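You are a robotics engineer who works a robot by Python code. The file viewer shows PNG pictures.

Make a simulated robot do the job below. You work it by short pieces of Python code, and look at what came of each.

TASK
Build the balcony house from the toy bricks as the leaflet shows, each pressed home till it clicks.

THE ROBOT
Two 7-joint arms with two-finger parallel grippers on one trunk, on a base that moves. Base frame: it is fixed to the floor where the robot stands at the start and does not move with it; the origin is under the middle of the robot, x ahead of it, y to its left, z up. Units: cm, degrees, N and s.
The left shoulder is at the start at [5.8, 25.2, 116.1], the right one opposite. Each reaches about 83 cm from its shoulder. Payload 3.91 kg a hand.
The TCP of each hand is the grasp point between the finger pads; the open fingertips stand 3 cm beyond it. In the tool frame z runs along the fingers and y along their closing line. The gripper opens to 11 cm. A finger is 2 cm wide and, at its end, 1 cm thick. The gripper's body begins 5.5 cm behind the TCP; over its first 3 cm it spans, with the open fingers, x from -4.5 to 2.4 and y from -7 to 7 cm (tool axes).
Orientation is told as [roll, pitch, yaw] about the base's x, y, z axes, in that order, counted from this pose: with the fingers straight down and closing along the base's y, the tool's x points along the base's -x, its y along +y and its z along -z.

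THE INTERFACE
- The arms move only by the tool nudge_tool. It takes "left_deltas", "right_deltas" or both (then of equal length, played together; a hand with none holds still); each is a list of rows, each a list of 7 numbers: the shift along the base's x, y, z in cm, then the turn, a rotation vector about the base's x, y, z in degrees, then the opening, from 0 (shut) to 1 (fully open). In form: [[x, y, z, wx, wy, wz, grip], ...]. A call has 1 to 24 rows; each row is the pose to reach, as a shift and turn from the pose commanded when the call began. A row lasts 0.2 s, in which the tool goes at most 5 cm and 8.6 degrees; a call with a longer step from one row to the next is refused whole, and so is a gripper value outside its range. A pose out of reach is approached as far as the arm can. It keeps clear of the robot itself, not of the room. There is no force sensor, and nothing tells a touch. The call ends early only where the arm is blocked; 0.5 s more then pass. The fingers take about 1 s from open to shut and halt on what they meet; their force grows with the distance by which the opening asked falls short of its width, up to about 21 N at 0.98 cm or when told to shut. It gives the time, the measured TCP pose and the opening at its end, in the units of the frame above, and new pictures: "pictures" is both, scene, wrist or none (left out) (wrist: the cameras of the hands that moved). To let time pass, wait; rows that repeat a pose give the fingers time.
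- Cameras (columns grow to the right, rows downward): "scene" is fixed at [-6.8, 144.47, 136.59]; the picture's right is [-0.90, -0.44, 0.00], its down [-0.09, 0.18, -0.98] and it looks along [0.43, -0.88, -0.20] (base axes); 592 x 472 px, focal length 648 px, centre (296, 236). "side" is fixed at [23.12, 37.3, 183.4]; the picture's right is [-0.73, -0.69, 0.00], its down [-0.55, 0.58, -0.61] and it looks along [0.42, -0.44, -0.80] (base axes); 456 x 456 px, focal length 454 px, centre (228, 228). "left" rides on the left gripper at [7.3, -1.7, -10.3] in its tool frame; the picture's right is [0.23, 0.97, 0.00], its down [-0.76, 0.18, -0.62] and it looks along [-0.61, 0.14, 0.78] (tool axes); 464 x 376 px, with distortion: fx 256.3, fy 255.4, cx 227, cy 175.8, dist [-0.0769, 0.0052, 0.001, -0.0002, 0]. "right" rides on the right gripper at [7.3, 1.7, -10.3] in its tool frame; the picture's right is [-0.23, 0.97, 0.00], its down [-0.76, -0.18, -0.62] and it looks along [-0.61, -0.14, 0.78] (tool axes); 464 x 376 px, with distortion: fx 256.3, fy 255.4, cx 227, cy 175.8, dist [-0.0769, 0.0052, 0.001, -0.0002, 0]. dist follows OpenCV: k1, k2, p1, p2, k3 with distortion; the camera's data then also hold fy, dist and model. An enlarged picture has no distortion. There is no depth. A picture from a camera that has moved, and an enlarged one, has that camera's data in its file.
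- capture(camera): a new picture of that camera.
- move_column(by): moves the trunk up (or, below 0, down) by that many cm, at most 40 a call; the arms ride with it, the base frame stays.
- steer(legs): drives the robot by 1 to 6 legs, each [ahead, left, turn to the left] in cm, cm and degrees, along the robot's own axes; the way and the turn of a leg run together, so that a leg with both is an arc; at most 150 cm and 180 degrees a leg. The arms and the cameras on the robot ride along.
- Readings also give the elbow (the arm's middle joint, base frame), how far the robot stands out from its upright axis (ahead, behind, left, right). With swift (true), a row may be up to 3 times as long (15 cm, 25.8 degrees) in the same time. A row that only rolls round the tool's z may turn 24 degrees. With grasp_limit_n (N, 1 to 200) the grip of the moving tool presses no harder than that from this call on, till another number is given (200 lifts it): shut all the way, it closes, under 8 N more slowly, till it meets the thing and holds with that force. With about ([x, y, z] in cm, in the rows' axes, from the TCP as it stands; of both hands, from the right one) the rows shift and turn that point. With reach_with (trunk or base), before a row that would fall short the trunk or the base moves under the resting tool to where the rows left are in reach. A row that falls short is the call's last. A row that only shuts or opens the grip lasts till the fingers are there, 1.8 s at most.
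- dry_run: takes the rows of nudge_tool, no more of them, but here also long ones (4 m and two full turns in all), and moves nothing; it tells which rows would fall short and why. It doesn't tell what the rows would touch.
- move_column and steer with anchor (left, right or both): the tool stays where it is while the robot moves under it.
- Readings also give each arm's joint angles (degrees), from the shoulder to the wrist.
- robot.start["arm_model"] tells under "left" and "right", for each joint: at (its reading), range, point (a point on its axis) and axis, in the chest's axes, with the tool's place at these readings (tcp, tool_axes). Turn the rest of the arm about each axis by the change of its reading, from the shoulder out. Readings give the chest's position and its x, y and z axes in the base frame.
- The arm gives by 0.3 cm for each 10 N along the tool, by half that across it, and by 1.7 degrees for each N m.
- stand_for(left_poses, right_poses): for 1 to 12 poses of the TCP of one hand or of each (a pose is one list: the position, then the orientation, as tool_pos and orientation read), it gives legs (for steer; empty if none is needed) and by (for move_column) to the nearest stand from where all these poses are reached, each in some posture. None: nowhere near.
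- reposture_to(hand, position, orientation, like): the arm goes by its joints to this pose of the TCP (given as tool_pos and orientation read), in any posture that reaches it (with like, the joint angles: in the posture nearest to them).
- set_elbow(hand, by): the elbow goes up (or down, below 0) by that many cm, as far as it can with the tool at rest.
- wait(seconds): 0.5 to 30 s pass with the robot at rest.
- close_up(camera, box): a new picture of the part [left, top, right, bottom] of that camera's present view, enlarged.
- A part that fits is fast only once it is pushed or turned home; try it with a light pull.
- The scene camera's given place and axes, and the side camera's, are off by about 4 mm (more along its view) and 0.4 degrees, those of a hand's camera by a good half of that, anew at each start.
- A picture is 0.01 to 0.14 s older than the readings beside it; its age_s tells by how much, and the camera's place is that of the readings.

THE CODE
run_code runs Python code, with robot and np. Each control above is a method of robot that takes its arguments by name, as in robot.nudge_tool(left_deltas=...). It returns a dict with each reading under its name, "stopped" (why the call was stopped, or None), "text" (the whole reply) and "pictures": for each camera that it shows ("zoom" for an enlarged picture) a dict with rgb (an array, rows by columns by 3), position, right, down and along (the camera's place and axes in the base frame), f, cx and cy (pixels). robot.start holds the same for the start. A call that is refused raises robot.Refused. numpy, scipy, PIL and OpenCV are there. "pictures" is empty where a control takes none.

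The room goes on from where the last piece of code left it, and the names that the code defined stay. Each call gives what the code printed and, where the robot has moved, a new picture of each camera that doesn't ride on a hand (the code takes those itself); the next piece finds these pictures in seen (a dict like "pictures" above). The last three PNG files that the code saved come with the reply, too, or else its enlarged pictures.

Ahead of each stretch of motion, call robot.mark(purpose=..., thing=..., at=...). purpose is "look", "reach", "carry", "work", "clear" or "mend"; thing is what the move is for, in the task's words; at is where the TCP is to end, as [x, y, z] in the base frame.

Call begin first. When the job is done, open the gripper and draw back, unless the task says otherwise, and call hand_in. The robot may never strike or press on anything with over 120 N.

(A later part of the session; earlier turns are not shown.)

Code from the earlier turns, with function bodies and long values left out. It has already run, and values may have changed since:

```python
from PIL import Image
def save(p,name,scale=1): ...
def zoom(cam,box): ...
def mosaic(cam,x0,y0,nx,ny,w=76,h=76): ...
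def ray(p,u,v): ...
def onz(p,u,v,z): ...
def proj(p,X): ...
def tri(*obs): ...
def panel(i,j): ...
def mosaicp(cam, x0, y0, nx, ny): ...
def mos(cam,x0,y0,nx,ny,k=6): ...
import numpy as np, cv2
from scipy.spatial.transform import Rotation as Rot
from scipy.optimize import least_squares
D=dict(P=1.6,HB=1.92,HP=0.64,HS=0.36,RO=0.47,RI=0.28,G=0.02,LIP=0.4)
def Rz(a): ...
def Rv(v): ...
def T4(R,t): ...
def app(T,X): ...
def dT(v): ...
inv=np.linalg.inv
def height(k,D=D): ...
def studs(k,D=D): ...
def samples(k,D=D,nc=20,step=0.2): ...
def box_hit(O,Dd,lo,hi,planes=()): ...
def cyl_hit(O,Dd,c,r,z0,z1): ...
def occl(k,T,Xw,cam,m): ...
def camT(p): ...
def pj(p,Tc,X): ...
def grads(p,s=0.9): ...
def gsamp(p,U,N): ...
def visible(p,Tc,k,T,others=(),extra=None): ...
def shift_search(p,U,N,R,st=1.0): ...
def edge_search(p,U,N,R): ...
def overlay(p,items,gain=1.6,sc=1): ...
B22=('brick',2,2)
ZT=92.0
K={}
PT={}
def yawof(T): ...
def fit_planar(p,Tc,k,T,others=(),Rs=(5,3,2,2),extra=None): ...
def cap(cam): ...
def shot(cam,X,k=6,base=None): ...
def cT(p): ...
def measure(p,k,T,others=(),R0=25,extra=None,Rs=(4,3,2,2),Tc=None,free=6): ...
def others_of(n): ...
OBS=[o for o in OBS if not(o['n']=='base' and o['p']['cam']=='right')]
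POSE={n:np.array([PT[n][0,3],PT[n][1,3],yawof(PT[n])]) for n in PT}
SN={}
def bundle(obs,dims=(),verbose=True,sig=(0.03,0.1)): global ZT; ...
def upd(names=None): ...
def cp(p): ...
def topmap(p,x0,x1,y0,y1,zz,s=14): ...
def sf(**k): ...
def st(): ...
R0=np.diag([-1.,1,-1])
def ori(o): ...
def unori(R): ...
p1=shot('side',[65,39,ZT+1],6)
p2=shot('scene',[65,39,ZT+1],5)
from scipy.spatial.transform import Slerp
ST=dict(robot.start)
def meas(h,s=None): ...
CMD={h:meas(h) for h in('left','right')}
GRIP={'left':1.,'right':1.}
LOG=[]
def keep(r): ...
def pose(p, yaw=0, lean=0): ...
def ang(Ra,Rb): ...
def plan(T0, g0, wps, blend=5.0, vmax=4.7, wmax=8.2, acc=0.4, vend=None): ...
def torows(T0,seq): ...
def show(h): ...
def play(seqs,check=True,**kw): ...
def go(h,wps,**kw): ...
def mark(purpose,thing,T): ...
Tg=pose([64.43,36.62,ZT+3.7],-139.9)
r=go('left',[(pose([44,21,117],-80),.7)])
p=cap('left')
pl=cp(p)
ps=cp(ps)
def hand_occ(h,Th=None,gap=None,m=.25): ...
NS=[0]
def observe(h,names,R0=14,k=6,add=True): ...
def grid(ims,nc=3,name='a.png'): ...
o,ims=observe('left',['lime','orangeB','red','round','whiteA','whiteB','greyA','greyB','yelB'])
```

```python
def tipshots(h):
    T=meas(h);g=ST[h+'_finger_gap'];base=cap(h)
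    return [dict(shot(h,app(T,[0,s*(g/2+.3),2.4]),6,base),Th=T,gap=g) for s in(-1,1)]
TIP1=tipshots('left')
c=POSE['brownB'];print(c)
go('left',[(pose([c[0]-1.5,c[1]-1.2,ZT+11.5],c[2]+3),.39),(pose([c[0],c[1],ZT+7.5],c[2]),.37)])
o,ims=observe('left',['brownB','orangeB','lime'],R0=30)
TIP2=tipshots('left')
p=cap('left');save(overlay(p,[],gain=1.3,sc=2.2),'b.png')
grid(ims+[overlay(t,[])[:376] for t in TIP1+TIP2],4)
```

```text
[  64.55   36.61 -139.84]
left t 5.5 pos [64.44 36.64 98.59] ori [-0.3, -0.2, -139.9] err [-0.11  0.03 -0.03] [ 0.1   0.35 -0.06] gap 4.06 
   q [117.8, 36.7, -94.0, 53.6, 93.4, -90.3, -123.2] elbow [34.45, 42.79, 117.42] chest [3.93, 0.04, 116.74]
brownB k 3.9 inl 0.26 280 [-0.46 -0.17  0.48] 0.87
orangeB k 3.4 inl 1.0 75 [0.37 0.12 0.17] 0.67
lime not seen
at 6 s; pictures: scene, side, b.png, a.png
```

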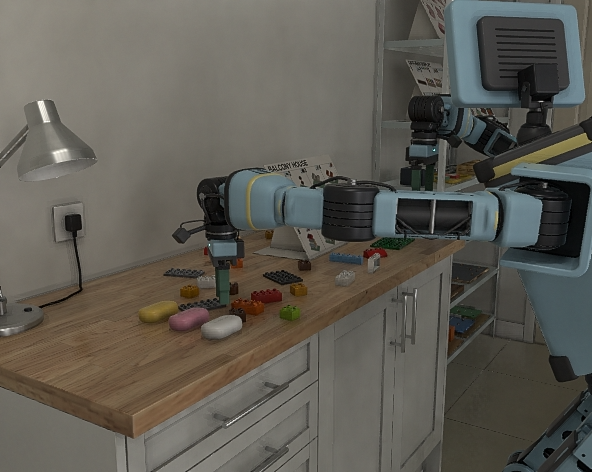

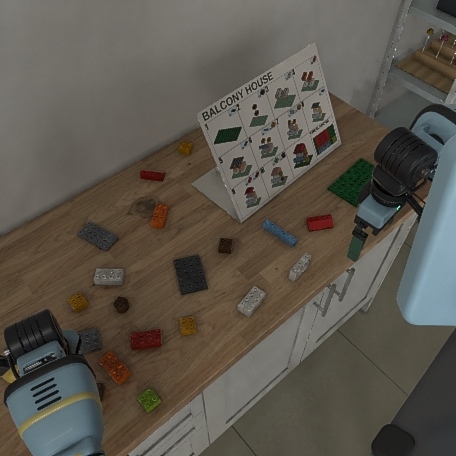

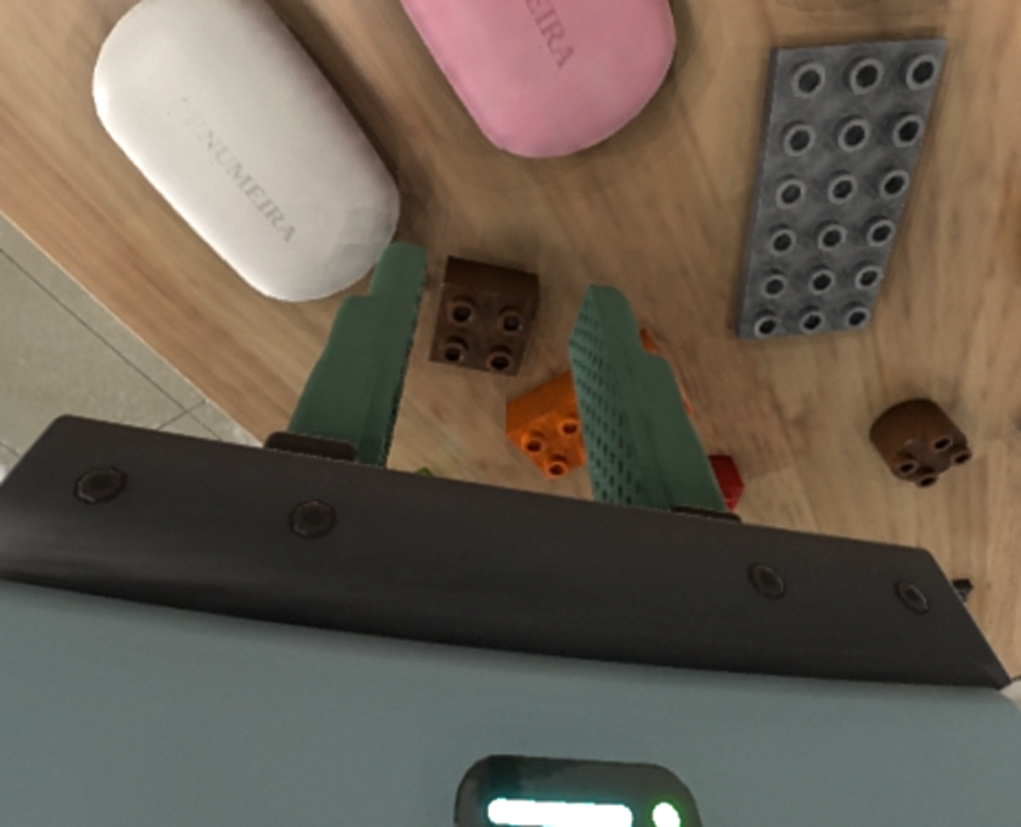

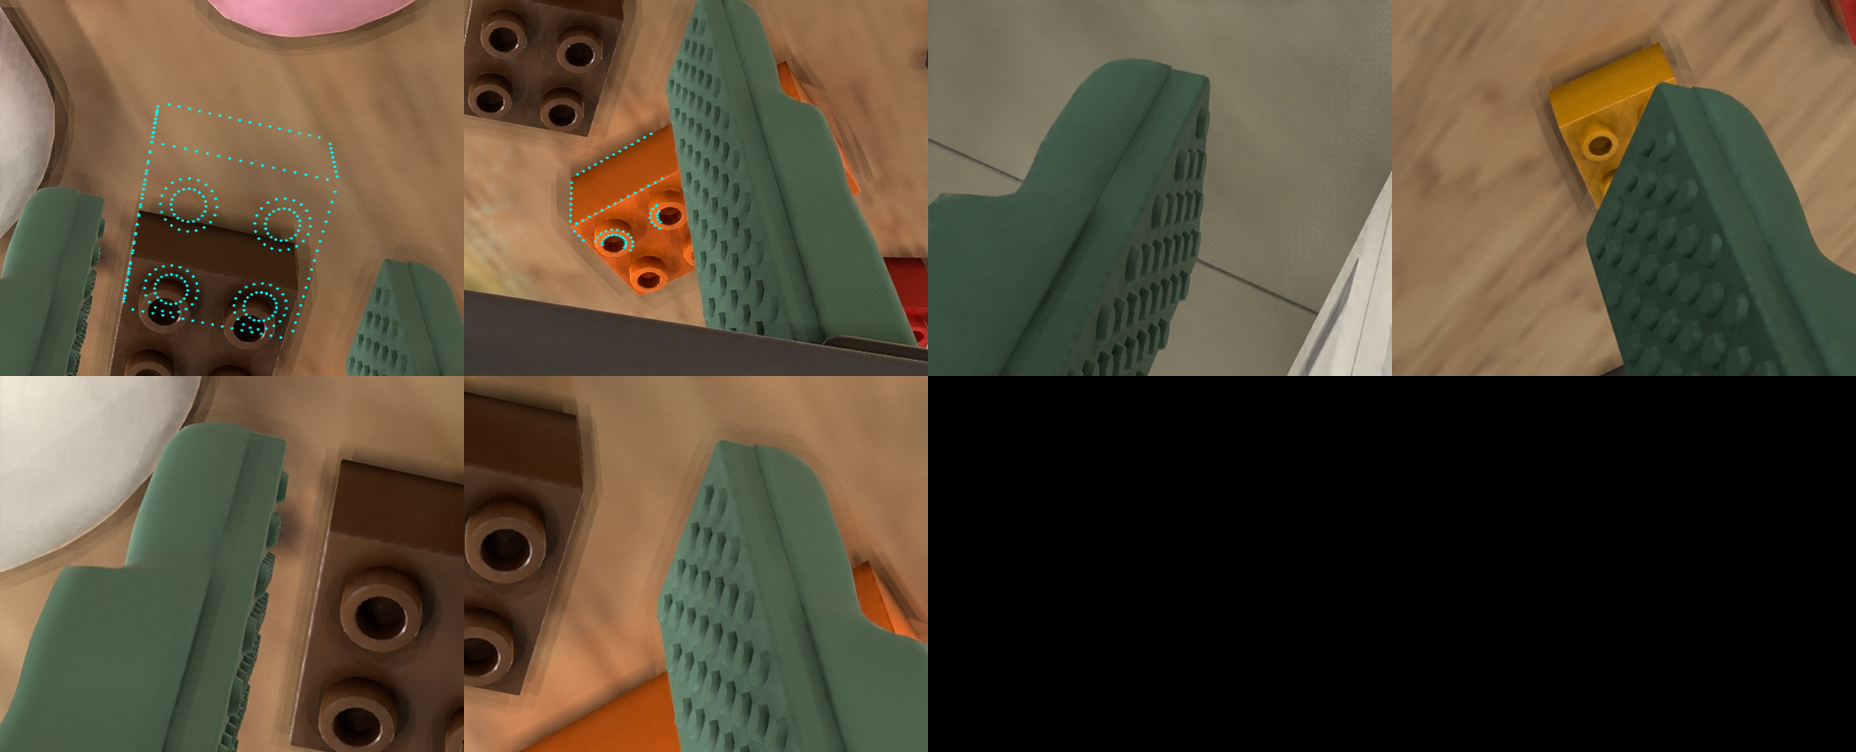

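```python
p1=shot('side',[63,35,ZT+1],4);p2=shot('scene',[63,35,ZT+3],5)
def ov(p,names): return overlay(p,[(visible(p,cT(p),K[n],PT[n])[1],(0,255,255)) for n in names],sc=2)
save(np.hstack([ov(p1,['brownB','orangeB','lime']),ov(p2,['brownB','orangeB','lime'])[:912]]),'a.png')
q=zoom('left',[100,0,440,275]);q['cam']='left'
save(ov(q,['brownB','orangeB','greyB','round']),'b.png')
```

```text
at 6 s; pictures: b.png
```

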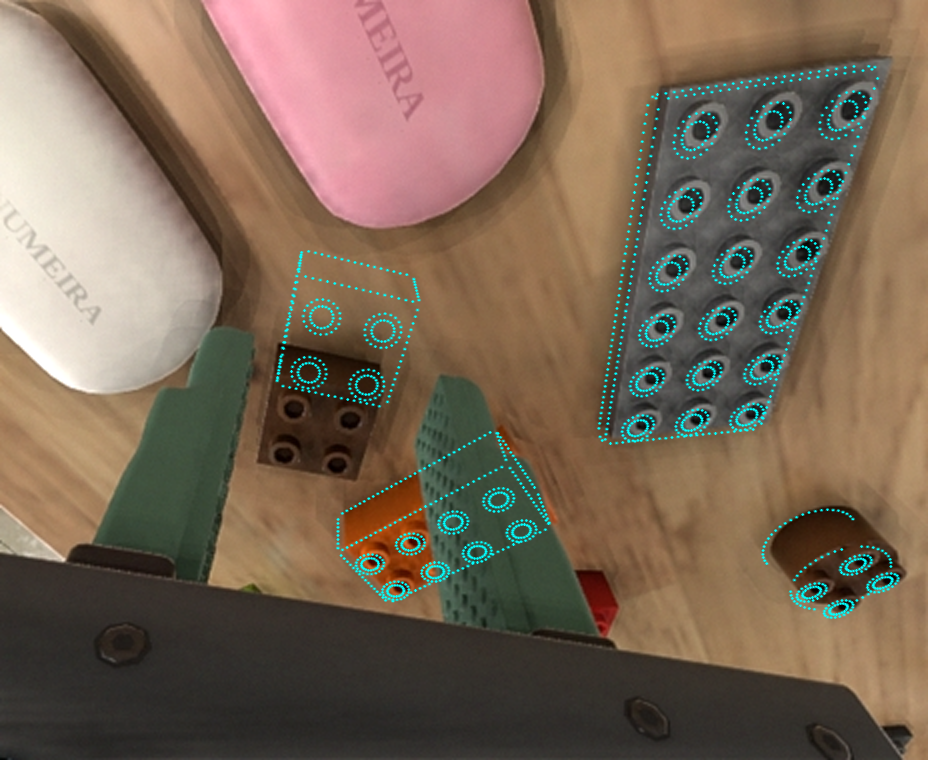

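```python
save(np.hstack([ov(p1,['brownB','orangeB','lime']),ov(p2,['brownB','orangeB','lime'])[:912]]),'a.png',.9)
im=Image.fromarray(overlay(pl,[(proj(pl,app(PT['brownB'],samples(B22)[0][:150]))-.5,(0,255,255))],gain=1.2,sc=6)).crop((370*6,0,464*6,70*6));im.save('b.png')
for l in LOG: print(l['time'],l['left_tool_pos'],l['stopped'])
sq=plan(pose([44,21,117],-80),.7,[(pose([c[0]-1.5,c[1]-1.2,ZT+11.5],c[2]+3),.39),(pose([c[0],c[1],ZT+7.5],c[2]),.37)])
for T,g in sq: print(T[:3,3],unori(T[:3,:3]),round(g,2))
```

```text
3.0 [43.91, 20.89, 116.88] None
5.5 [64.44, 36.64, 98.59] None
[ 44.8  21.6 116.4] [  0.     0.   -82.38] 0.69
[ 46.66  23.02 114.99] [  0.     0.   -87.95] 0.66
[ 49.35  25.05 112.96] [  0.     0.   -95.97] 0.61
[ 52.09  27.12 110.89] [   0.      0.   -104.14] 0.57
[ 54.83  29.19 108.83] [   0.     0.  -112.3] 0.52
[ 57.56  31.26 106.76] [   0.      0.   -120.47] 0.48
[ 60.3   33.33 104.67] [   0.      0.   -128.63] 0.43
[ 62.95  35.35 101.93] [   0.      0.   -136.14] 0.39
[64.21 36.33 99.54] [   0.      0.   -139.15] 0.37
[64.55 36.61 98.62] [   0.      0.   -139.84] 0.37
at 6 s; pictures: a.png, b.png
```

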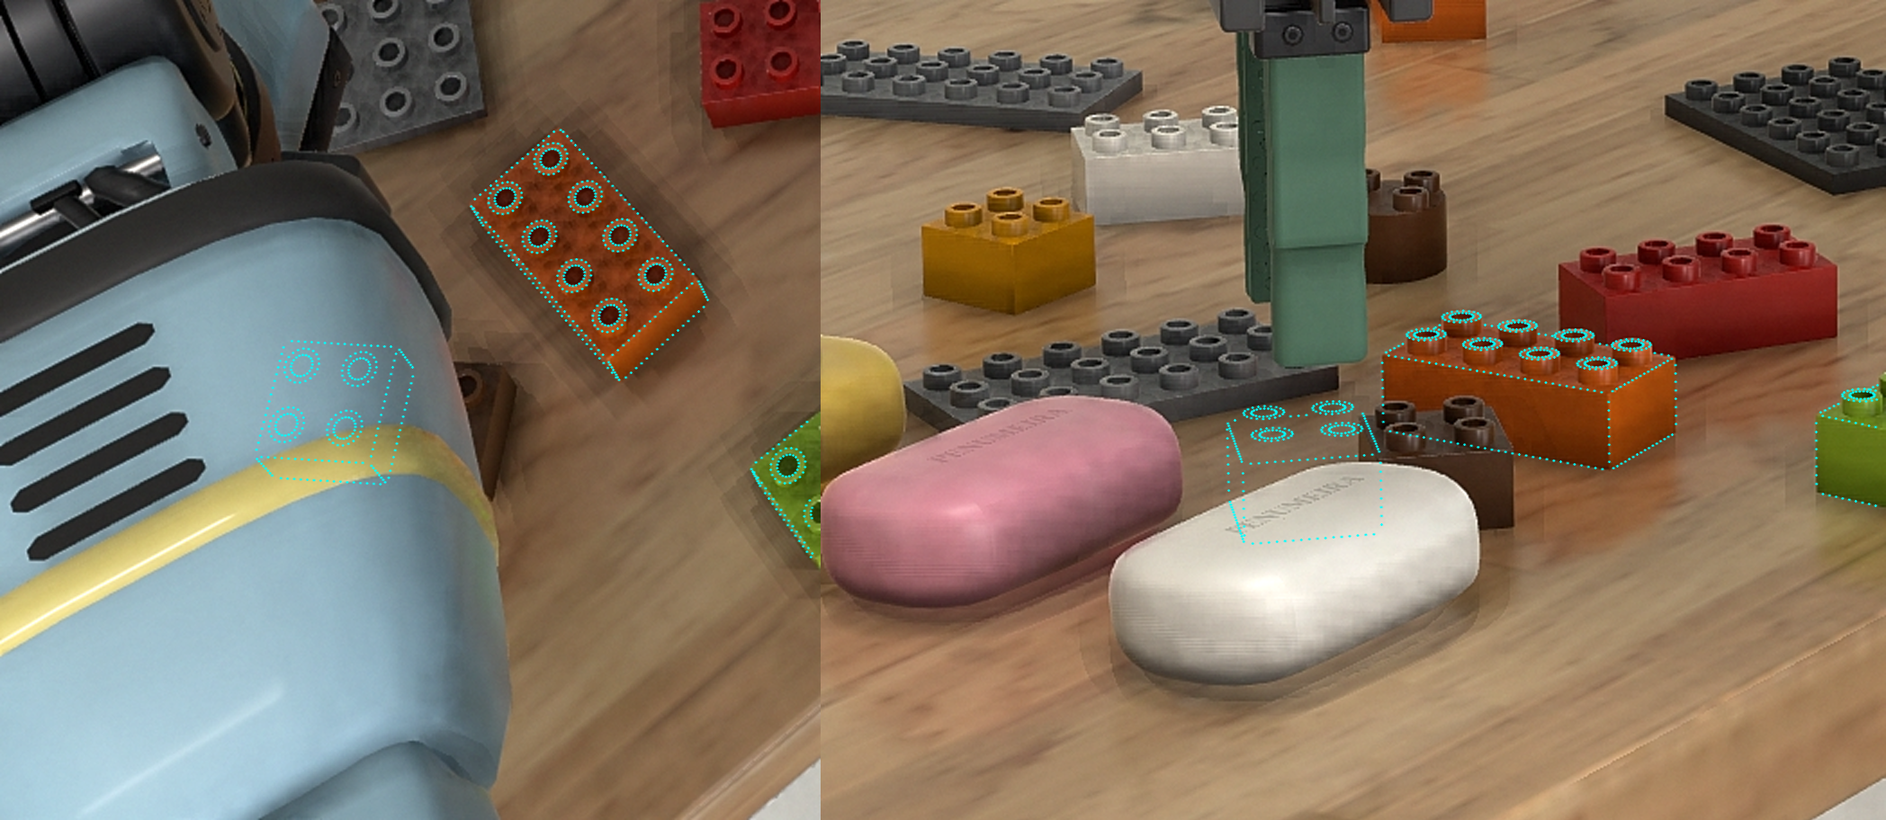

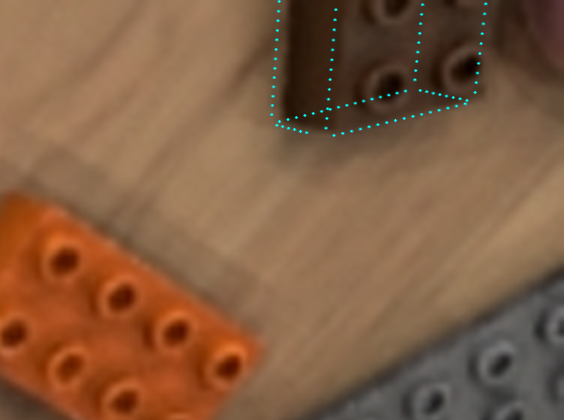

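```python
def retire(n):
    new=n+'_%d'%len(POSE);K[new]=K[n];POSE[new]=POSE[n].copy()
    for o in OBS:
        if o['n']==n: o['n']=new
def upd(names=None):
    for n in (names or LOOSE): PT[n]=T4(Rz(POSE[n][2]),[POSE[n][0],POSE[n][1],ZT])
LOOSE=set(PT)
retire('brownB')
X=onz(cp(q),(294+350+283+338)/8,(408+418+452+463)/8,ZT+2.32);print(X)
POSE['brownB'][:2]=X[:2];upd()
o,ims=observe('left',['brownB','greyB','round'],R0=30)
bundle(OBS);upd();print(POSE['brownB'],SN)
grid(ims)
# fingertip corners in the tool frame
def toolpt(t,u,v,y):
    Tc=inv(t['Th'])@cT(t);d=Tc[:3,:3]@np.array([(u-t['cx'])/t['f'],(v-t['cy'])/t['f'],1]);return Tc[:3,3]+d*(y-Tc[1,3])/d[1]
def tcam(t):
    Tc=inv(t['Th'])@cT(t);q=dict(t);q.update(position=Tc[:3,3],right=Tc[:3,0],down=Tc[:3,1],along=Tc[:3,2]);return q
def tiptri(obs):
    L_=[]
    for t,u,v,s in obs:
        q=tcam(t);q['position']=q['position']-np.array([0,s*t['gap']/2,0]);L_.append((q,u,v))
    return tri(*L_)
print('near +',tiptri([(TIP1[1],1659-1392,83,1),(TIP2[1],720-464,441-376,1)]))
print('far +',tiptri([(TIP1[1],1587-1392,240,1),(TIP2[1],658-464,603-376,1)]))
print('near -',tiptri([(TIP1[0],1208-928,75,-1),(TIP2[0],285,439-376,-1)]))
```

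```text
[62.36 35.02 93.44]
brownB k 4.1 inl 0.94 279 [-0.08 -0.14 -0.08] 0.53
greyB k 2.3 inl 0.96 942 [0.25 0.08 0.03] 0.15
round k 6.0 inl 0.86 217 [ 0.31 -0.1  -0.12] 0.03
side [-0.222, -0.45, 0.2, -0.247, 0.046, 0.118] [0.08 0.12 0.15 0.03 0.06 0.07]
scene [-0.679, -0.256, 0.034, -0.494, -0.197, -0.18] [0.21 0.17 0.07 0.01 0.08 0.02]
left [-0.092, 0.08, 0.289, 0.142, -0.083, 0.026] [0.05 0.11 0.14 0.06 0.07 0.08]
right [0.058, -0.201, 0.043, 0.133, 0.174, 0.299] [0.07 0.12 0.15 0.11 0.12 0.11]
ZT 91.04902884011861 [0.18] {}
med [0.22 0.24 0.26 0.19 0.21 0.2  0.25 0.16 0.17 0.17 0.25 0.27 0.31 0.17 0.15 0.24 0.25 0.26 0.2  0.27 0.5  0.37 0.37 0.38 0.36 0.34 0.44 0.32 0.28 0.42 0.45
 0.44 0.41 0.38 0.46 0.4  0.46 0.42 0.21 0.3  0.26 0.32 0.3  0.37 0.24 0.35 0.3  0.34 0.36 0.31 0.2  0.23 0.27 0.22 0.28 0.37 0.36 0.21 0.4 ]
[  62.22   34.77 -139.63] {'left0': array([-0.02, -0.01, -0.01, -0.  ,  0.09, -0.03]), 'right0': array([ 0.  , -0.  ,  0.  ,  0.01,  0.03,  0.05]), 'left1': array([ 0.05, -0.03,  0.03,  0.07,  0.02,  0.04]), 'left2': array([-0.01,  0.02, -0.02,  0.02, -0.07, -0.02]), 'left3': array([-0.02,  0.02,  0.  , -0.07, -0.05,  0.01])}
near + (array([ 1.3 , -0.08,  2.17]), [0.06, 0.06])
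far + (array([-0.46, -0.13,  2.05]), [0.07, 0.07])
near - (array([ 0.93, -0.1 ,  2.99]), [0.05, 0.05])
at 6 s; pictures: a.png
```

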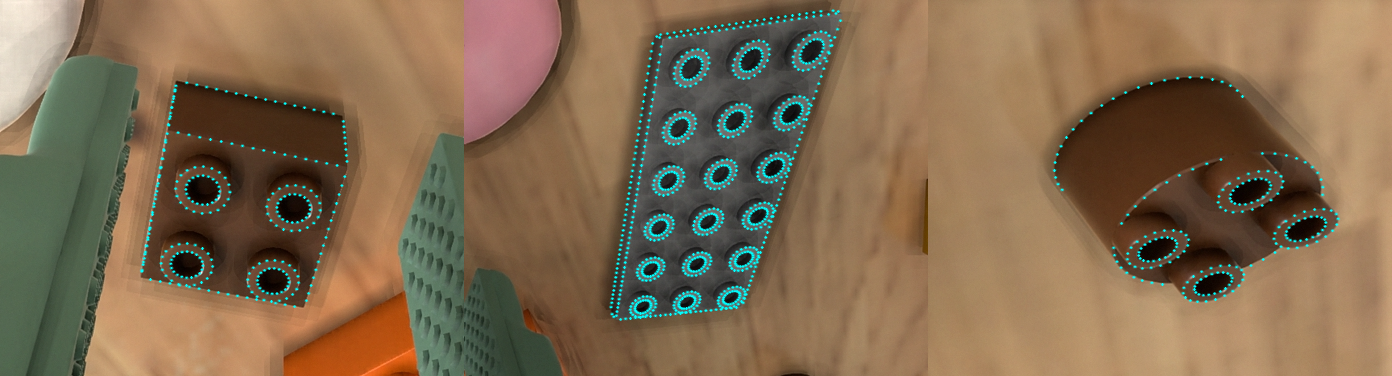

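```python
T=meas('left');g=ST['left_finger_gap']
p2=shot('scene',app(T,[0,0,1]),6)
def fingerpts(T,g):
    P=[]
    for s in(-1,1):
        for y in(0,1):
            P+= [[x,s*(g/2+y),3] for x in np.linspace(-1,1,9)]
            P+= [[x,s*(g/2+y),z] for x in(-1,1) for z in np.linspace(-3,3,13)]
    return app(T,P)
a=overlay(p2,[(pj(p2,cT(p2),fingerpts(T,g)),(255,255,0))],sc=2)
q=zoom('left',[150,80,310,210]);q['cam']='left'
b=overlay(q,[(pj(q,cT(q),fingerpts(T,g)),(255,255,0))],sc=2)
save(a,'a.png');save(b,'b.png')
p3=shot('scene',app(T,[3,0,-9]),4);save(overlay(p3,[],sc=2),'c.png')
```

```text
at 6 s; pictures: a.png, b.png, c.png
```

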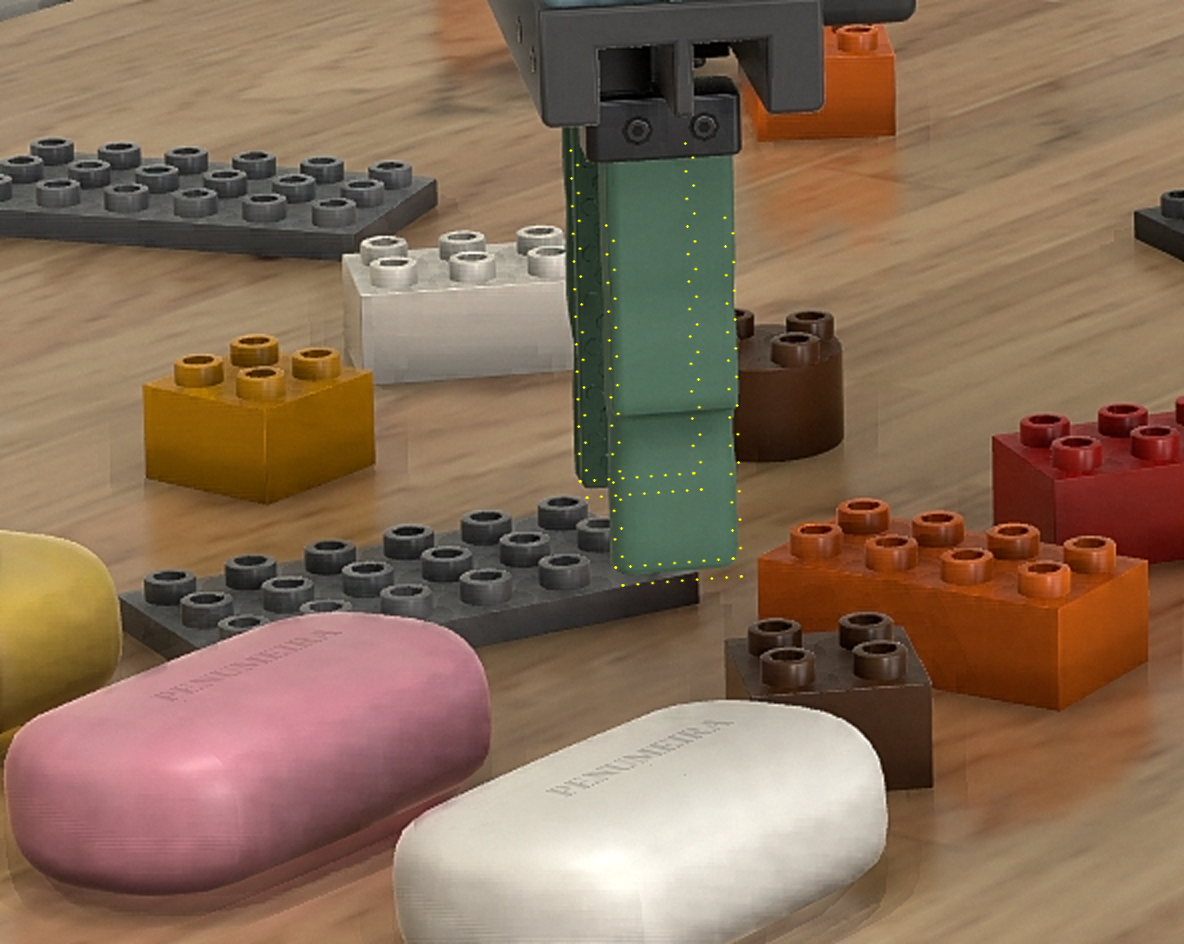

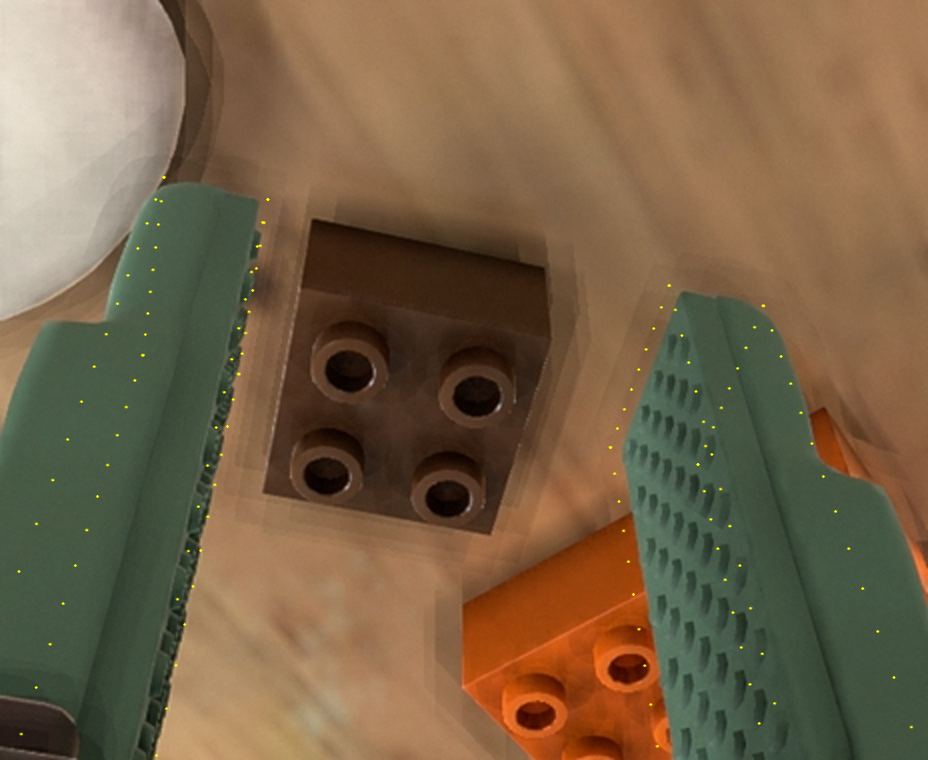

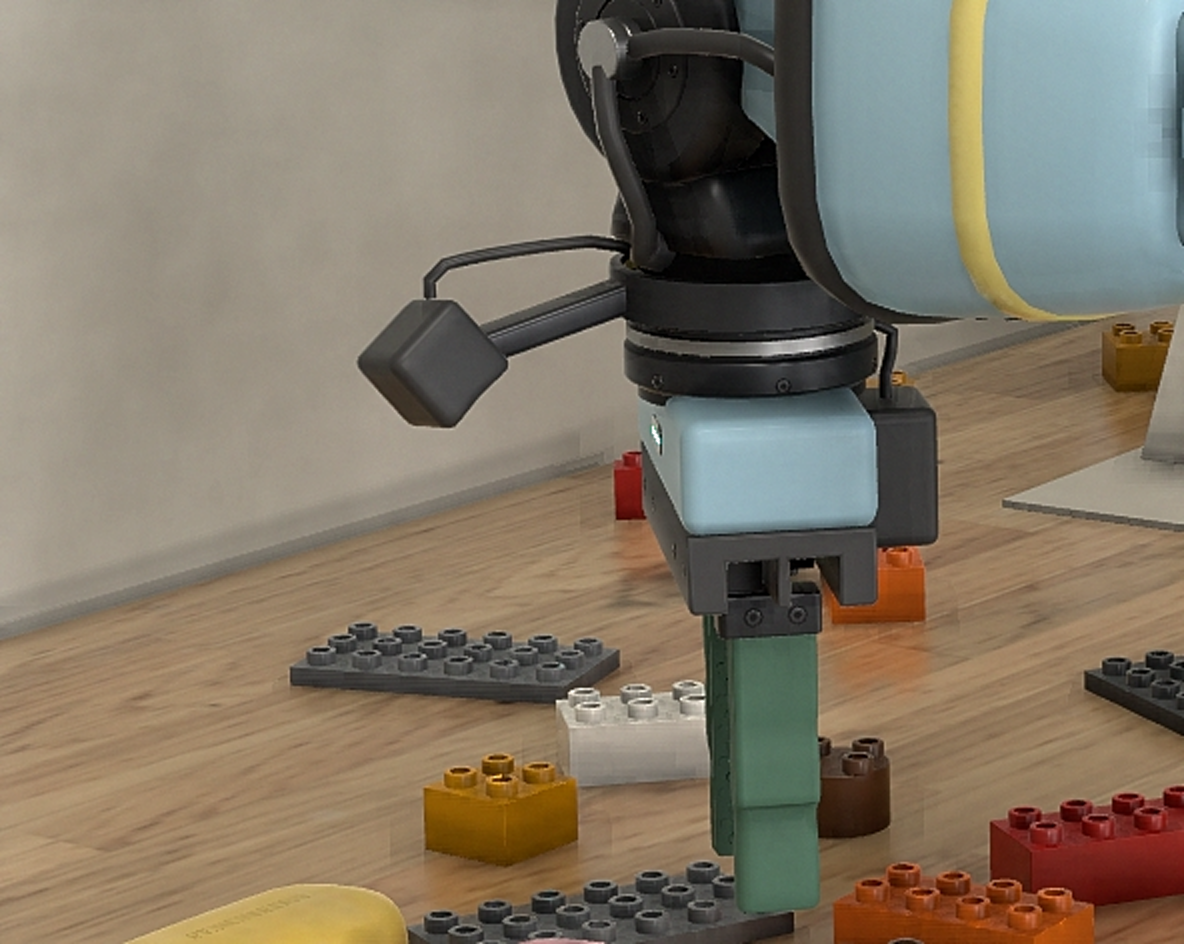

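```python
for o in OBS:
    if o['stop']=='left3': o['stop']='left2'
c=POSE['brownB'];Tg=pose([c[0],c[1],ZT+3.72],c[2])
mark('reach','brown 2x2 brick',Tg)
e=meas('left')[:3,3]-CMD['left'][:3,3]
Tg[:3,3]-=e*.7
seq=plan(CMD['left'],GRIP['left'],[(pose(Tg[:3,3]+[0,0,2.8],c[2]),.41),(Tg,.41)],blend=1.5,vend=.15)
seq+=[(Tg,.41),(Tg,0.)]
play({'left':seq})
def inhand(h,n,Tguess,R0=25,others=()):
    Th=meas(h);T=Th@Tguess;k=K[n];base=cap(h);X=app(T,[0,0,height(k)*.7]);dist=np.linalg.norm(X-base['position'])
    size=np.hypot(k[1],k[2])*1.6+1.5;kk=float(np.clip(376/(256*size/dist),1.5,6))
    q=shot(h,X,kk,base);m=measure(q,k,T,others,R0=R0,extra=hand_occ(h,m=.12))
    G=inv(Th)@m['T'];d=inv(Tguess)@G
    print('in hand',n,'inl',round(m['inl'],2),'t',G[:3,3].round(3).tolist(),'d',d[:3,3],Rot.from_matrix(d[:3,:3]).as_rotvec(degrees=True))
    return G,overlay(q,[(m['U'],(0,255,255))],sc=2)
G,im=inhand('left','brownB',inv(meas('left'))@PT['brownB']);save(im,'a.png')
```

```text
left t 7.3 pos [62.31 34.88 94.92] ori [-0.3, -0.2, -139.8] err [0.02 0.13 0.13] [ 0.1   0.35 -0.17] gap 3.07 
   q [114.2, 40.3, -93.8, 64.1, 91.6, -86.7, -116.2] elbow [33.22, 44.39, 115.86] chest [3.93, 0.03, 116.74]
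in hand brownB inl 0.85 t [-0.216, 0.134, 3.967] d [ 0.09  0.09 -0.1 ] [ 0.11 -0.35 -0.64]
at 7 s; pictures: scene, side, a.png
```

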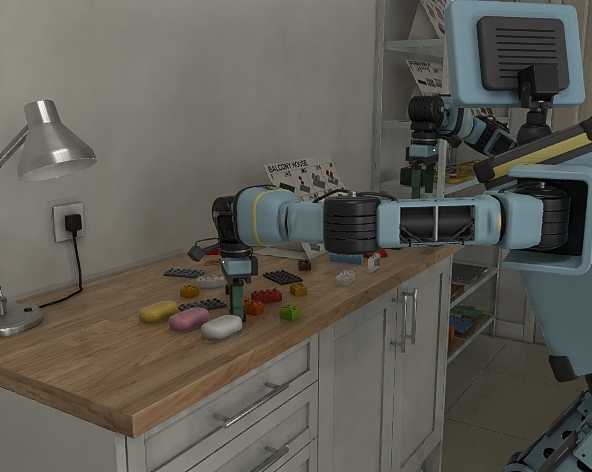

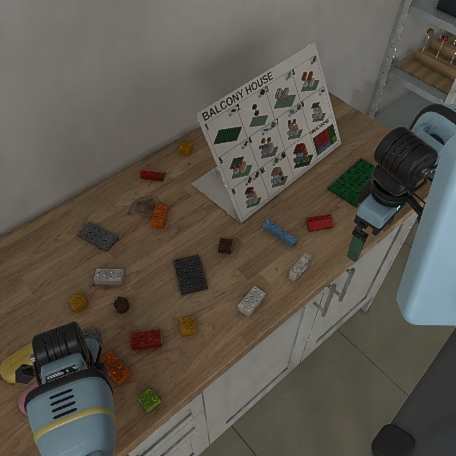

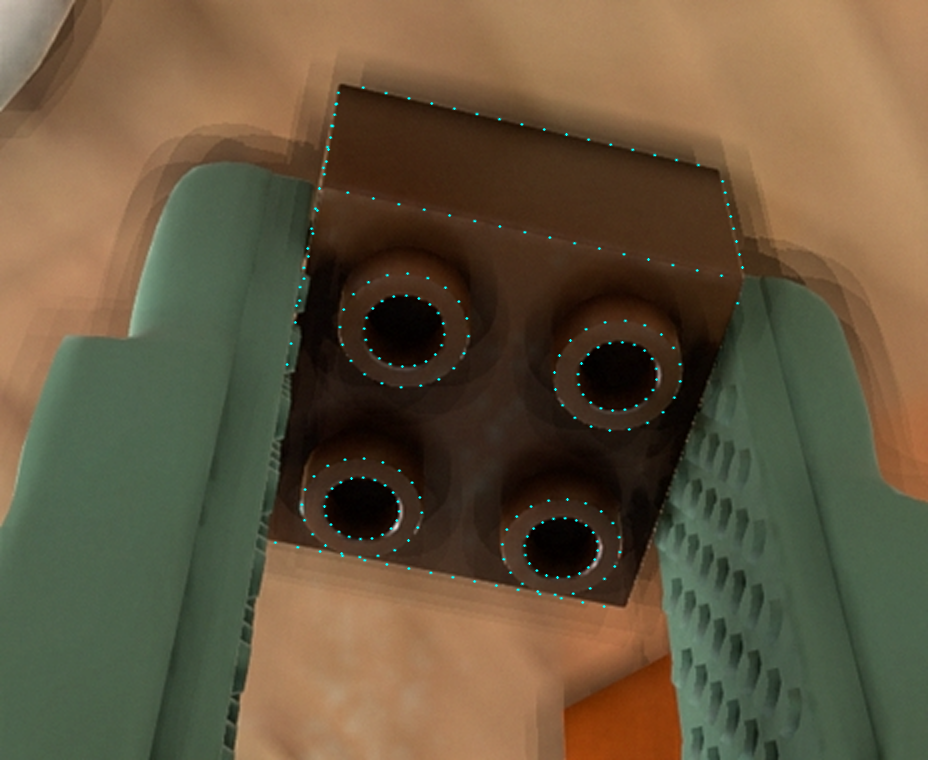

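```python
AM=robot.start['arm_model']
def fk(h,q):
    m=AM[h];T=np.eye(4);pts=[]
    for i in range(7):
        a=np.array(m['axis'][i]);a/=np.linalg.norm(a);p=np.array(m['point'][i]);pts.append(app(T,p))
        R=Rv(a*(q[i]-m['at'][i]));T=T@T4(R,p-R@p)
    Rt=np.array(m['tool_axes']).T;U,_,V=np.linalg.svd(Rt)
    return T@T4(U@V,m['tcp']),np.array(pts)
def chestT(s=None):
    s=s or ST;U,_,V=np.linalg.svd(np.array(s['chest axes']).T);return T4(U@V,s['chest position'])
Tf,pts=fk('left',ST['left_joint angles']);print((chestT()@Tf)[:3,3],meas('left')[:3,3],app(chestT(),pts[3]),ST['left_elbow'],ang((chestT()@Tf)[:3,:3],meas('left')[:3,:3]))
CH0=inv(T4(Rz(0.1),[-.24,.1,0]))@chestT()
def chest_at(x,y,hd): return T4(Rz(hd),[x,y,0])@CH0
def shoulder(h,st): return app(chest_at(*st),AM[h]['point'][1])
site=np.array([57,-48,0])
for stn in [(20,-15,-20),(22,-15,-25),(22,-18,-30),(24,-15,-30),(24,-12,-35),(22,-20,-15),(24,-18,-20)]:
    s=shoulder('left',stn);sr=shoulder('right',stn)
    d=lambda p,s=s:round(float(np.hypot(p[0]-s[0],p[1]-s[1])))
    Tb=T4(Rz(stn[2]),[stn[0],stn[1],0]);kn=app(Tb,[[17,15,0],[17,-15,0],[12,17,0]])
    print(stn,'L sh',s[:2],'site',d(site),'tree',d([52.7,-55.8]),{n:d(POSE[n]) for n in ['brownA','whiteA','whiteB','orangeA','orangeB','greyA','greyB','yelB','window','blue','slopeA','slopeB','lime']},'R site',d(site,sr),'R win',d(POSE['window'],sr),'knee gap',(47.6+.108*kn[:,1]-kn[:,0]).round())
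# refine the brick sizes on the close pictures
Th=meas('left');qq=shot('left',app(Th@G,[0,0,1.3]),4);mm=measure(qq,B22,Th@G,R0=0,extra=hand_occ('left',m=.12))
close=[(mm,B22)]+[(o,K[o['n']]) for o in OBS if o['stop']=='left2' and o['n'] in('brownB','greyB')]
def fitdims(close,dn=('HS','RO','RI','G','HB','HP')):
    def f(x):
        Dd=dict(D);Dd.update(zip(dn,x[:len(dn)]));r=[]
        for i,(o,k) in enumerate(close):
            v=x[len(dn)+6*i:len(dn)+6*i+6];r.append(((pj(o['p'],cT(o['p']),app(o['T']@dT(v),samples(k,Dd)[0][o['idx']]))-o['Q'])*o['N']).sum(1)*o['w'])
        return np.r_[np.concatenate(r),(x[:len(dn)]-[D[d] for d in dn])/.1]
    s=least_squares(f,np.r_[[D[d] for d in dn],np.zeros(6*len(close))],loss='cauchy',f_scale=.5);print(dict(zip(dn,s.x.round(3).tolist())),s.x[len(dn):].reshape(-1,6))
fitdims(close);fitdims(close[:1])
```

```text
[62.22 34.9  94.72] [62.31 34.88 94.92] [ 33.06  44.47 115.59] [33.22, 44.39, 115.86] 0.15229554413323235
(20, -15, -20) L sh [34.26  6.54] site 59 tree 65 {'brownA': 37, 'whiteA': 20, 'whiteB': 48, 'orangeA': 53, 'orangeB': 37, 'greyA': 59, 'greyB': 46, 'yelB': 50, 'window': 27, 'blue': 38, 'slopeA': 42, 'slopeB': 67, 'lime': 29} R site 41 R win 42 knee gap [ 6. 13. 10.]
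(22, -15, -25) L sh [38.08  5.22] site 56 tree 63 {'brownA': 33, 'whiteA': 16, 'whiteB': 45, 'orangeA': 49, 'orangeB': 35, 'greyA': 55, 'greyB': 44, 'yelB': 47, 'window': 24, 'blue': 34, 'slopeA': 39, 'slopeB': 63, 'lime': 28} R site 41 R win 42 knee gap [ 3. 13.  7.]
(22, -18, -30) L sh [39.79  0.74] site 52 tree 58 {'brownA': 29, 'whiteA': 13, 'whiteB': 44, 'orangeA': 47, 'orangeB': 37, 'greyA': 54, 'greyB': 45, 'yelB': 48, 'window': 20, 'blue': 30, 'slopeA': 35, 'slopeB': 61, 'lime': 31} R site 43 R win 45 knee gap [ 2. 14.  6.]
(24, -15, -30) L sh [41.79  3.74] site 54 tree 61 {'brownA': 29, 'whiteA': 12, 'whiteB': 41, 'orangeA': 45, 'orangeB': 33, 'greyA': 52, 'greyB': 42, 'yelB': 45, 'window': 21, 'blue': 31, 'slopeA': 37, 'slopeB': 59, 'lime': 27} R site 41 R win 42 knee gap [ 0. 12.  4.]
(24, -12, -35) L sh [43.35  5.12] site 55 tree 62 {'brownA': 28, 'whiteA': 12, 'whiteB': 40, 'orangeA': 44, 'orangeB': 31, 'greyA': 50, 'greyB': 40, 'yelB': 43, 'window': 22, 'blue': 31, 'slopeA': 37, 'slopeB': 58, 'lime': 25} R site 44 R win 41 knee gap [ 0. 15.  3.]
(22, -20, -15) L sh [34.33  2.7 ] site 56 tree 61 {'brownA': 35, 'whiteA': 19, 'whiteB': 49, 'orangeA': 52, 'orangeB': 39, 'greyA': 59, 'greyB': 48, 'yelB': 52, 'window': 24, 'blue': 35, 'slopeA': 39, 'slopeB': 66, 'lime': 32} R site 36 R win 42 knee gap [4. 9. 9.]
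(24, -18, -20) L sh [38.26  3.54] site 55 tree 61 {'brownA': 32, 'whiteA': 15, 'whiteB': 45, 'orangeA': 49, 'orangeB': 36, 'greyA': 55, 'greyB': 45, 'yelB': 48, 'window': 23, 'blue': 33, 'slopeA': 38, 'slopeB': 63, 'lime': 29} R site 36 R win 41 knee gap [1. 9. 6.]
{'HS': 0.43, 'RO': 0.462, 'RI': 0.289, 'G': 0.025, 'HB': 1.908, 'HP': 0.615} [[ 0.01 -0.   -0.02 -0.09 -0.15 -0.  ]
 [ 0.12  0.06 -0.04 -0.07 -0.26 -0.2 ]
 [ 0.17  0.03 -0.06  0.1  -0.05 -0.21]]
{'HS': 0.426, 'RO': 0.461, 'RI': 0.29, 'G': 0.028, 'HB': 1.877, 'HP': 0.64} [[-0.02 -0.01  0.04 -0.07  0.1   0.01]]
at 7 s; pictures: 237_zoom.png
```

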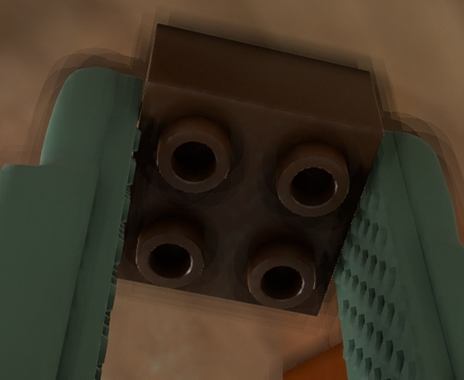

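```python
D.update(HS=0.425,RO=0.462,RI=0.29,G=0.025)
retire('brownB');LOOSE.discard('brownB');PT.pop('brownB')
HELD={'left':('brownB',G)}
Ts=T4(Rz(-17),[15,-25,0])
TL=inv(Ts)@pose([57,-45,108],-90);TR=inv(Ts)@pose([40,-74,112],68,25)
print(TL[:3,3],TR[:3,3])
up=CMD['left'].copy();up[2,3]+=9
sl=plan(CMD['left'],0,[(up,0),(TL,0)],blend=6)
sr=plan(CMD['right'],1,[(TR,1)])
mark('carry','brown 2x2 brick',[59,-47.8,95.5])
play({'left':sl,'right':sr})
def steer_to(x,y,hd,**k):
    x0,y0,h0=ST['robot x, y, heading'];th=hd-h0
    d=Rz(-h0-th/2)[:2,:2]@np.array([x-x0,y-y0])/np.sinc(th/360)
    before={h:inv(meas(h))@CMD[h] for h in CMD}
    r=robot.steer(legs=[[float(d[0]),float(d[1]),float(th)]],**k);keep(r)
    for h in CMD: CMD[h]=meas(h)@before[h]
    print('base',ST['robot x, y, heading'],ST['stands out']);show('left');show('right')
steer_to(15,-25,-17)
p=cap('left');q=cap('right');save(np.hstack([overlay(p,[],1.3,2),overlay(q,[],1.3,2)]),'a.png')
```

```text
[ 46.01  -6.85 108.  ] [ 38.23 -39.55 112.  ]
Traceback (most recent call last):
  File "code24", line 12, in <module>
    play({'left':sl,'right':sr})
    ~~~~^^^^^^^^^^^^^^^^^^^^^^^^
  File "code15", line 53, in play
    if 'every row is in reach' not in d['text']: raise RuntimeError(d['text'])
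                                                 ^^^^^^^^^^^^^^^^^^^^^^^^^^^^^
RuntimeError: right hand would fall short: row 8, 9, 10, 11, 12, 13, 14 (row 8: joint 6, 7 at its end (1 is at the shoulder); short by 0.4 cm and 2.0 degrees; another posture of the arm reaches the last pose; with reach_with the robot looks for a place from which the rows are in reach)
at 7 s; pictures: scene, side
```

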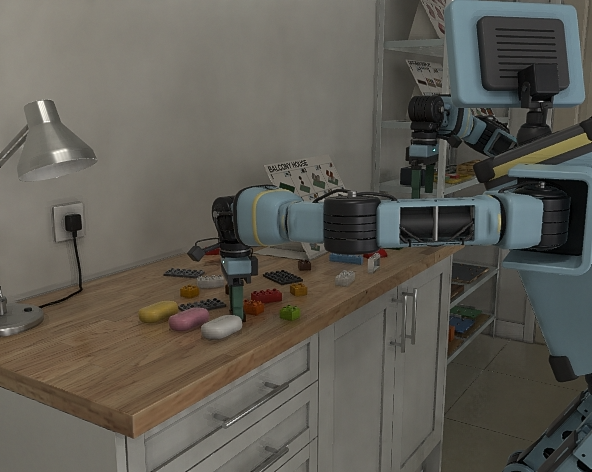

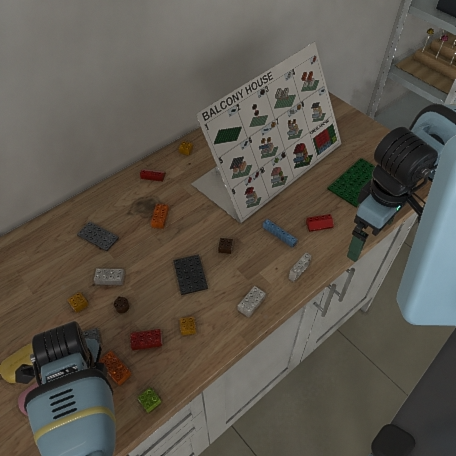

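```python
RC=inv(meas('right'))@cT(dict(cap('right'),cam='right'));LC=inv(meas('left'))@cT(dict(cap('left'),cam='left'))
for pos,yaw,lean in [((36,-72,110),50,15),((34,-70,108),45,20),((34,-72,106),55,20),((32,-68,108),40,20),((36,-74,104),60,25),((30,-66,108),40,25)]:
    Tw=pose(pos,yaw,lean);TR=inv(Ts)@Tw
    d=robot.dry_run(right_deltas=torows(CMD['right'],plan(CMD['right'],1,[(TR,1)])))['text']
    Y=app(inv(Tw@RC),[[56,-48,92],[56,-48,102],[47,-48,92]]);print(pos,yaw,lean,(Y[:,:2]/Y[:,2:]*256+[227,176]).round().tolist(),d[:120])
```

```text
(36, -72, 110) 50 15 [[258.0, 192.0], [266.0, 243.0], [294.0, 167.0]] right hand would fall short: row 8, 9, 10, 11 (row 8: joint 7 at its end (1 is at the shoulder); short by 1.5 cm and 5.0
(34, -70, 108) 45 20 [[256.0, 185.0], [264.0, 237.0], [290.0, 159.0]] right hand would fall short: row 8, 9, 10 (row 8: joint 6, 7 at its end (1 is at the shoulder); short by 1.4 cm and 4.0 
(34, -72, 106) 55 20 [[235.0, 201.0], [242.0, 255.0], [273.0, 180.0]] right hand would fall short: row 8, 9, 10, 11, 12 (row 8: joint 7 at its end (1 is at the shoulder); short by 1.1 cm and
(32, -68, 108) 40 20 [[255.0, 185.0], [264.0, 238.0], [286.0, 158.0]] right hand would fall short: row 8, 9, 10 (row 8: joint 7 at its end (1 is at the shoulder); short by 1.5 cm and 5.0 deg
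(36, -74, 104) 60 25 [[234.0, 195.0], [240.0, 250.0], [275.0, 177.0]] right hand would fall short: row 8, 9, 10, 11, 12 (row 8: joint 7 at its end (1 is at the shoulder); short by 2.4 cm and
(30, -66, 108) 40 25 [[237.0, 172.0], [245.0, 224.0], [265.0, 147.0]] right hand would fall short: row 7, 8, 9, 10 (row 7: joint 4 at its end (1 is at the shoulder); short by 1.5 cm and 4.0
at 7 s; pictures: scene, side
```

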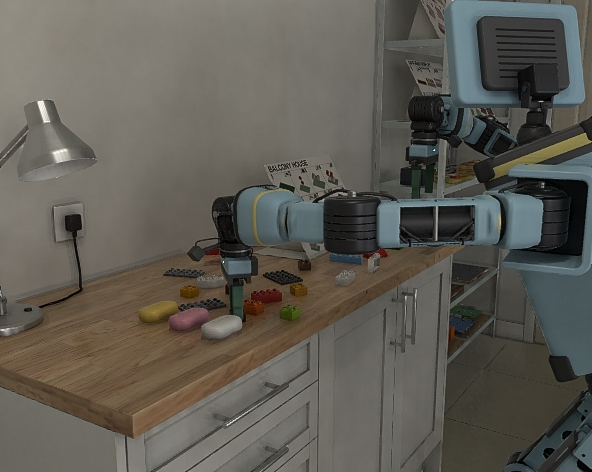

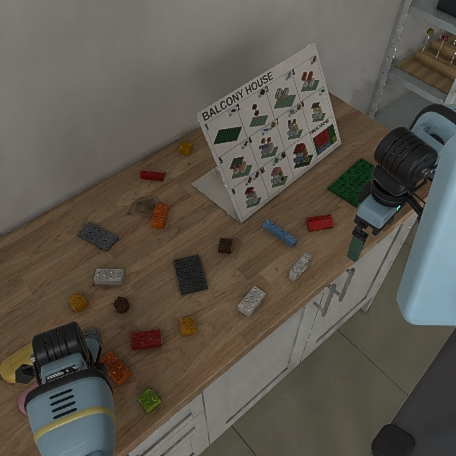

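```python
TR=pose([35,-41,110],0)
sr=plan(CMD['right'],1,[(TR,1)])
mark('carry','brown 2x2 brick',[59,-47.8,95.5])
play({'left':sl,'right':sr})
def steer_to(x,y,hd,**k):
    x0,y0,h0=ST['robot x, y, heading'];th=hd-h0
    d=Rz(-h0-th/2)[:2,:2]@np.array([x-x0,y-y0])/np.sinc(th/360)
    before={h:inv(meas(h))@CMD[h] for h in CMD}
    r=robot.steer(legs=[[float(d[0]),float(d[1]),float(th)]],**k);keep(r)
    for h in CMD: CMD[h]=meas(h)@before[h]
    print('base',ST['robot x, y, heading'],ST['stands out']);show('left');show('right')
steer_to(15,-25,-17)
p=cap('left');q=cap('right');save(np.hstack([overlay(p,[],1.3,2),overlay(q,[],1.3,2)]),'a.png')
```

```text
left t 10.6 pos [ 45.97  -6.91 108.11] ori [-0.1, 0.3, -73.2] err [-0.04 -0.06  0.11] [ 0.26  0.18 -0.2 ] gap 3.06 
   q [129.2, 1.1, -90.3, 81.0, 105.1, -92.5, 6.9] elbow [37.65, 22.73, 125.0] chest [3.83, -0.0, 117.28]
right t 10.6 pos [ 34.95 -41.05 109.98] ori [0.0, 0.1, 0.0] err [-0.05 -0.05 -0.02] [0.  0.1 0. ] gap 11.01 
   q [129.1, 84.6, -81.4, 123.8, -75.1, 108.6, -138.2] elbow [11.46, -58.21, 118.35] chest [3.83, -0.0, 117.28]
base [14.98, -25.29, -17.1] [52.0, 28.0, 30.9, 64.9]
left t 13.5 pos [ 57.04 -45.47 108.13] ori [0.0, 0.2, -90.5] err [-0.06 -0.05  0.11] [ 0.3  0.1 -0.2] gap 3.06 
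   q [129.2, 1.2, -90.3, 81.1, 105.1, -92.5, 6.8] elbow [57.89, -14.77, 125.14] chest [18.83, -26.59, 117.18]
right t 13.5 pos [ 36.44 -74.83 110.08] ori [0.0, 0.0, -17.0] err [-0.06 -0.03 -0.02] [ 0.03  0.1  -0.  ] gap 11.01 
   q [129.2, 84.5, -81.4, 123.8, -75.1, 108.6, -138.2] elbow [8.95, -84.24, 118.72] chest [18.83, -26.59, 117.18]
at 14 s; pictures: scene, side, a.png
```

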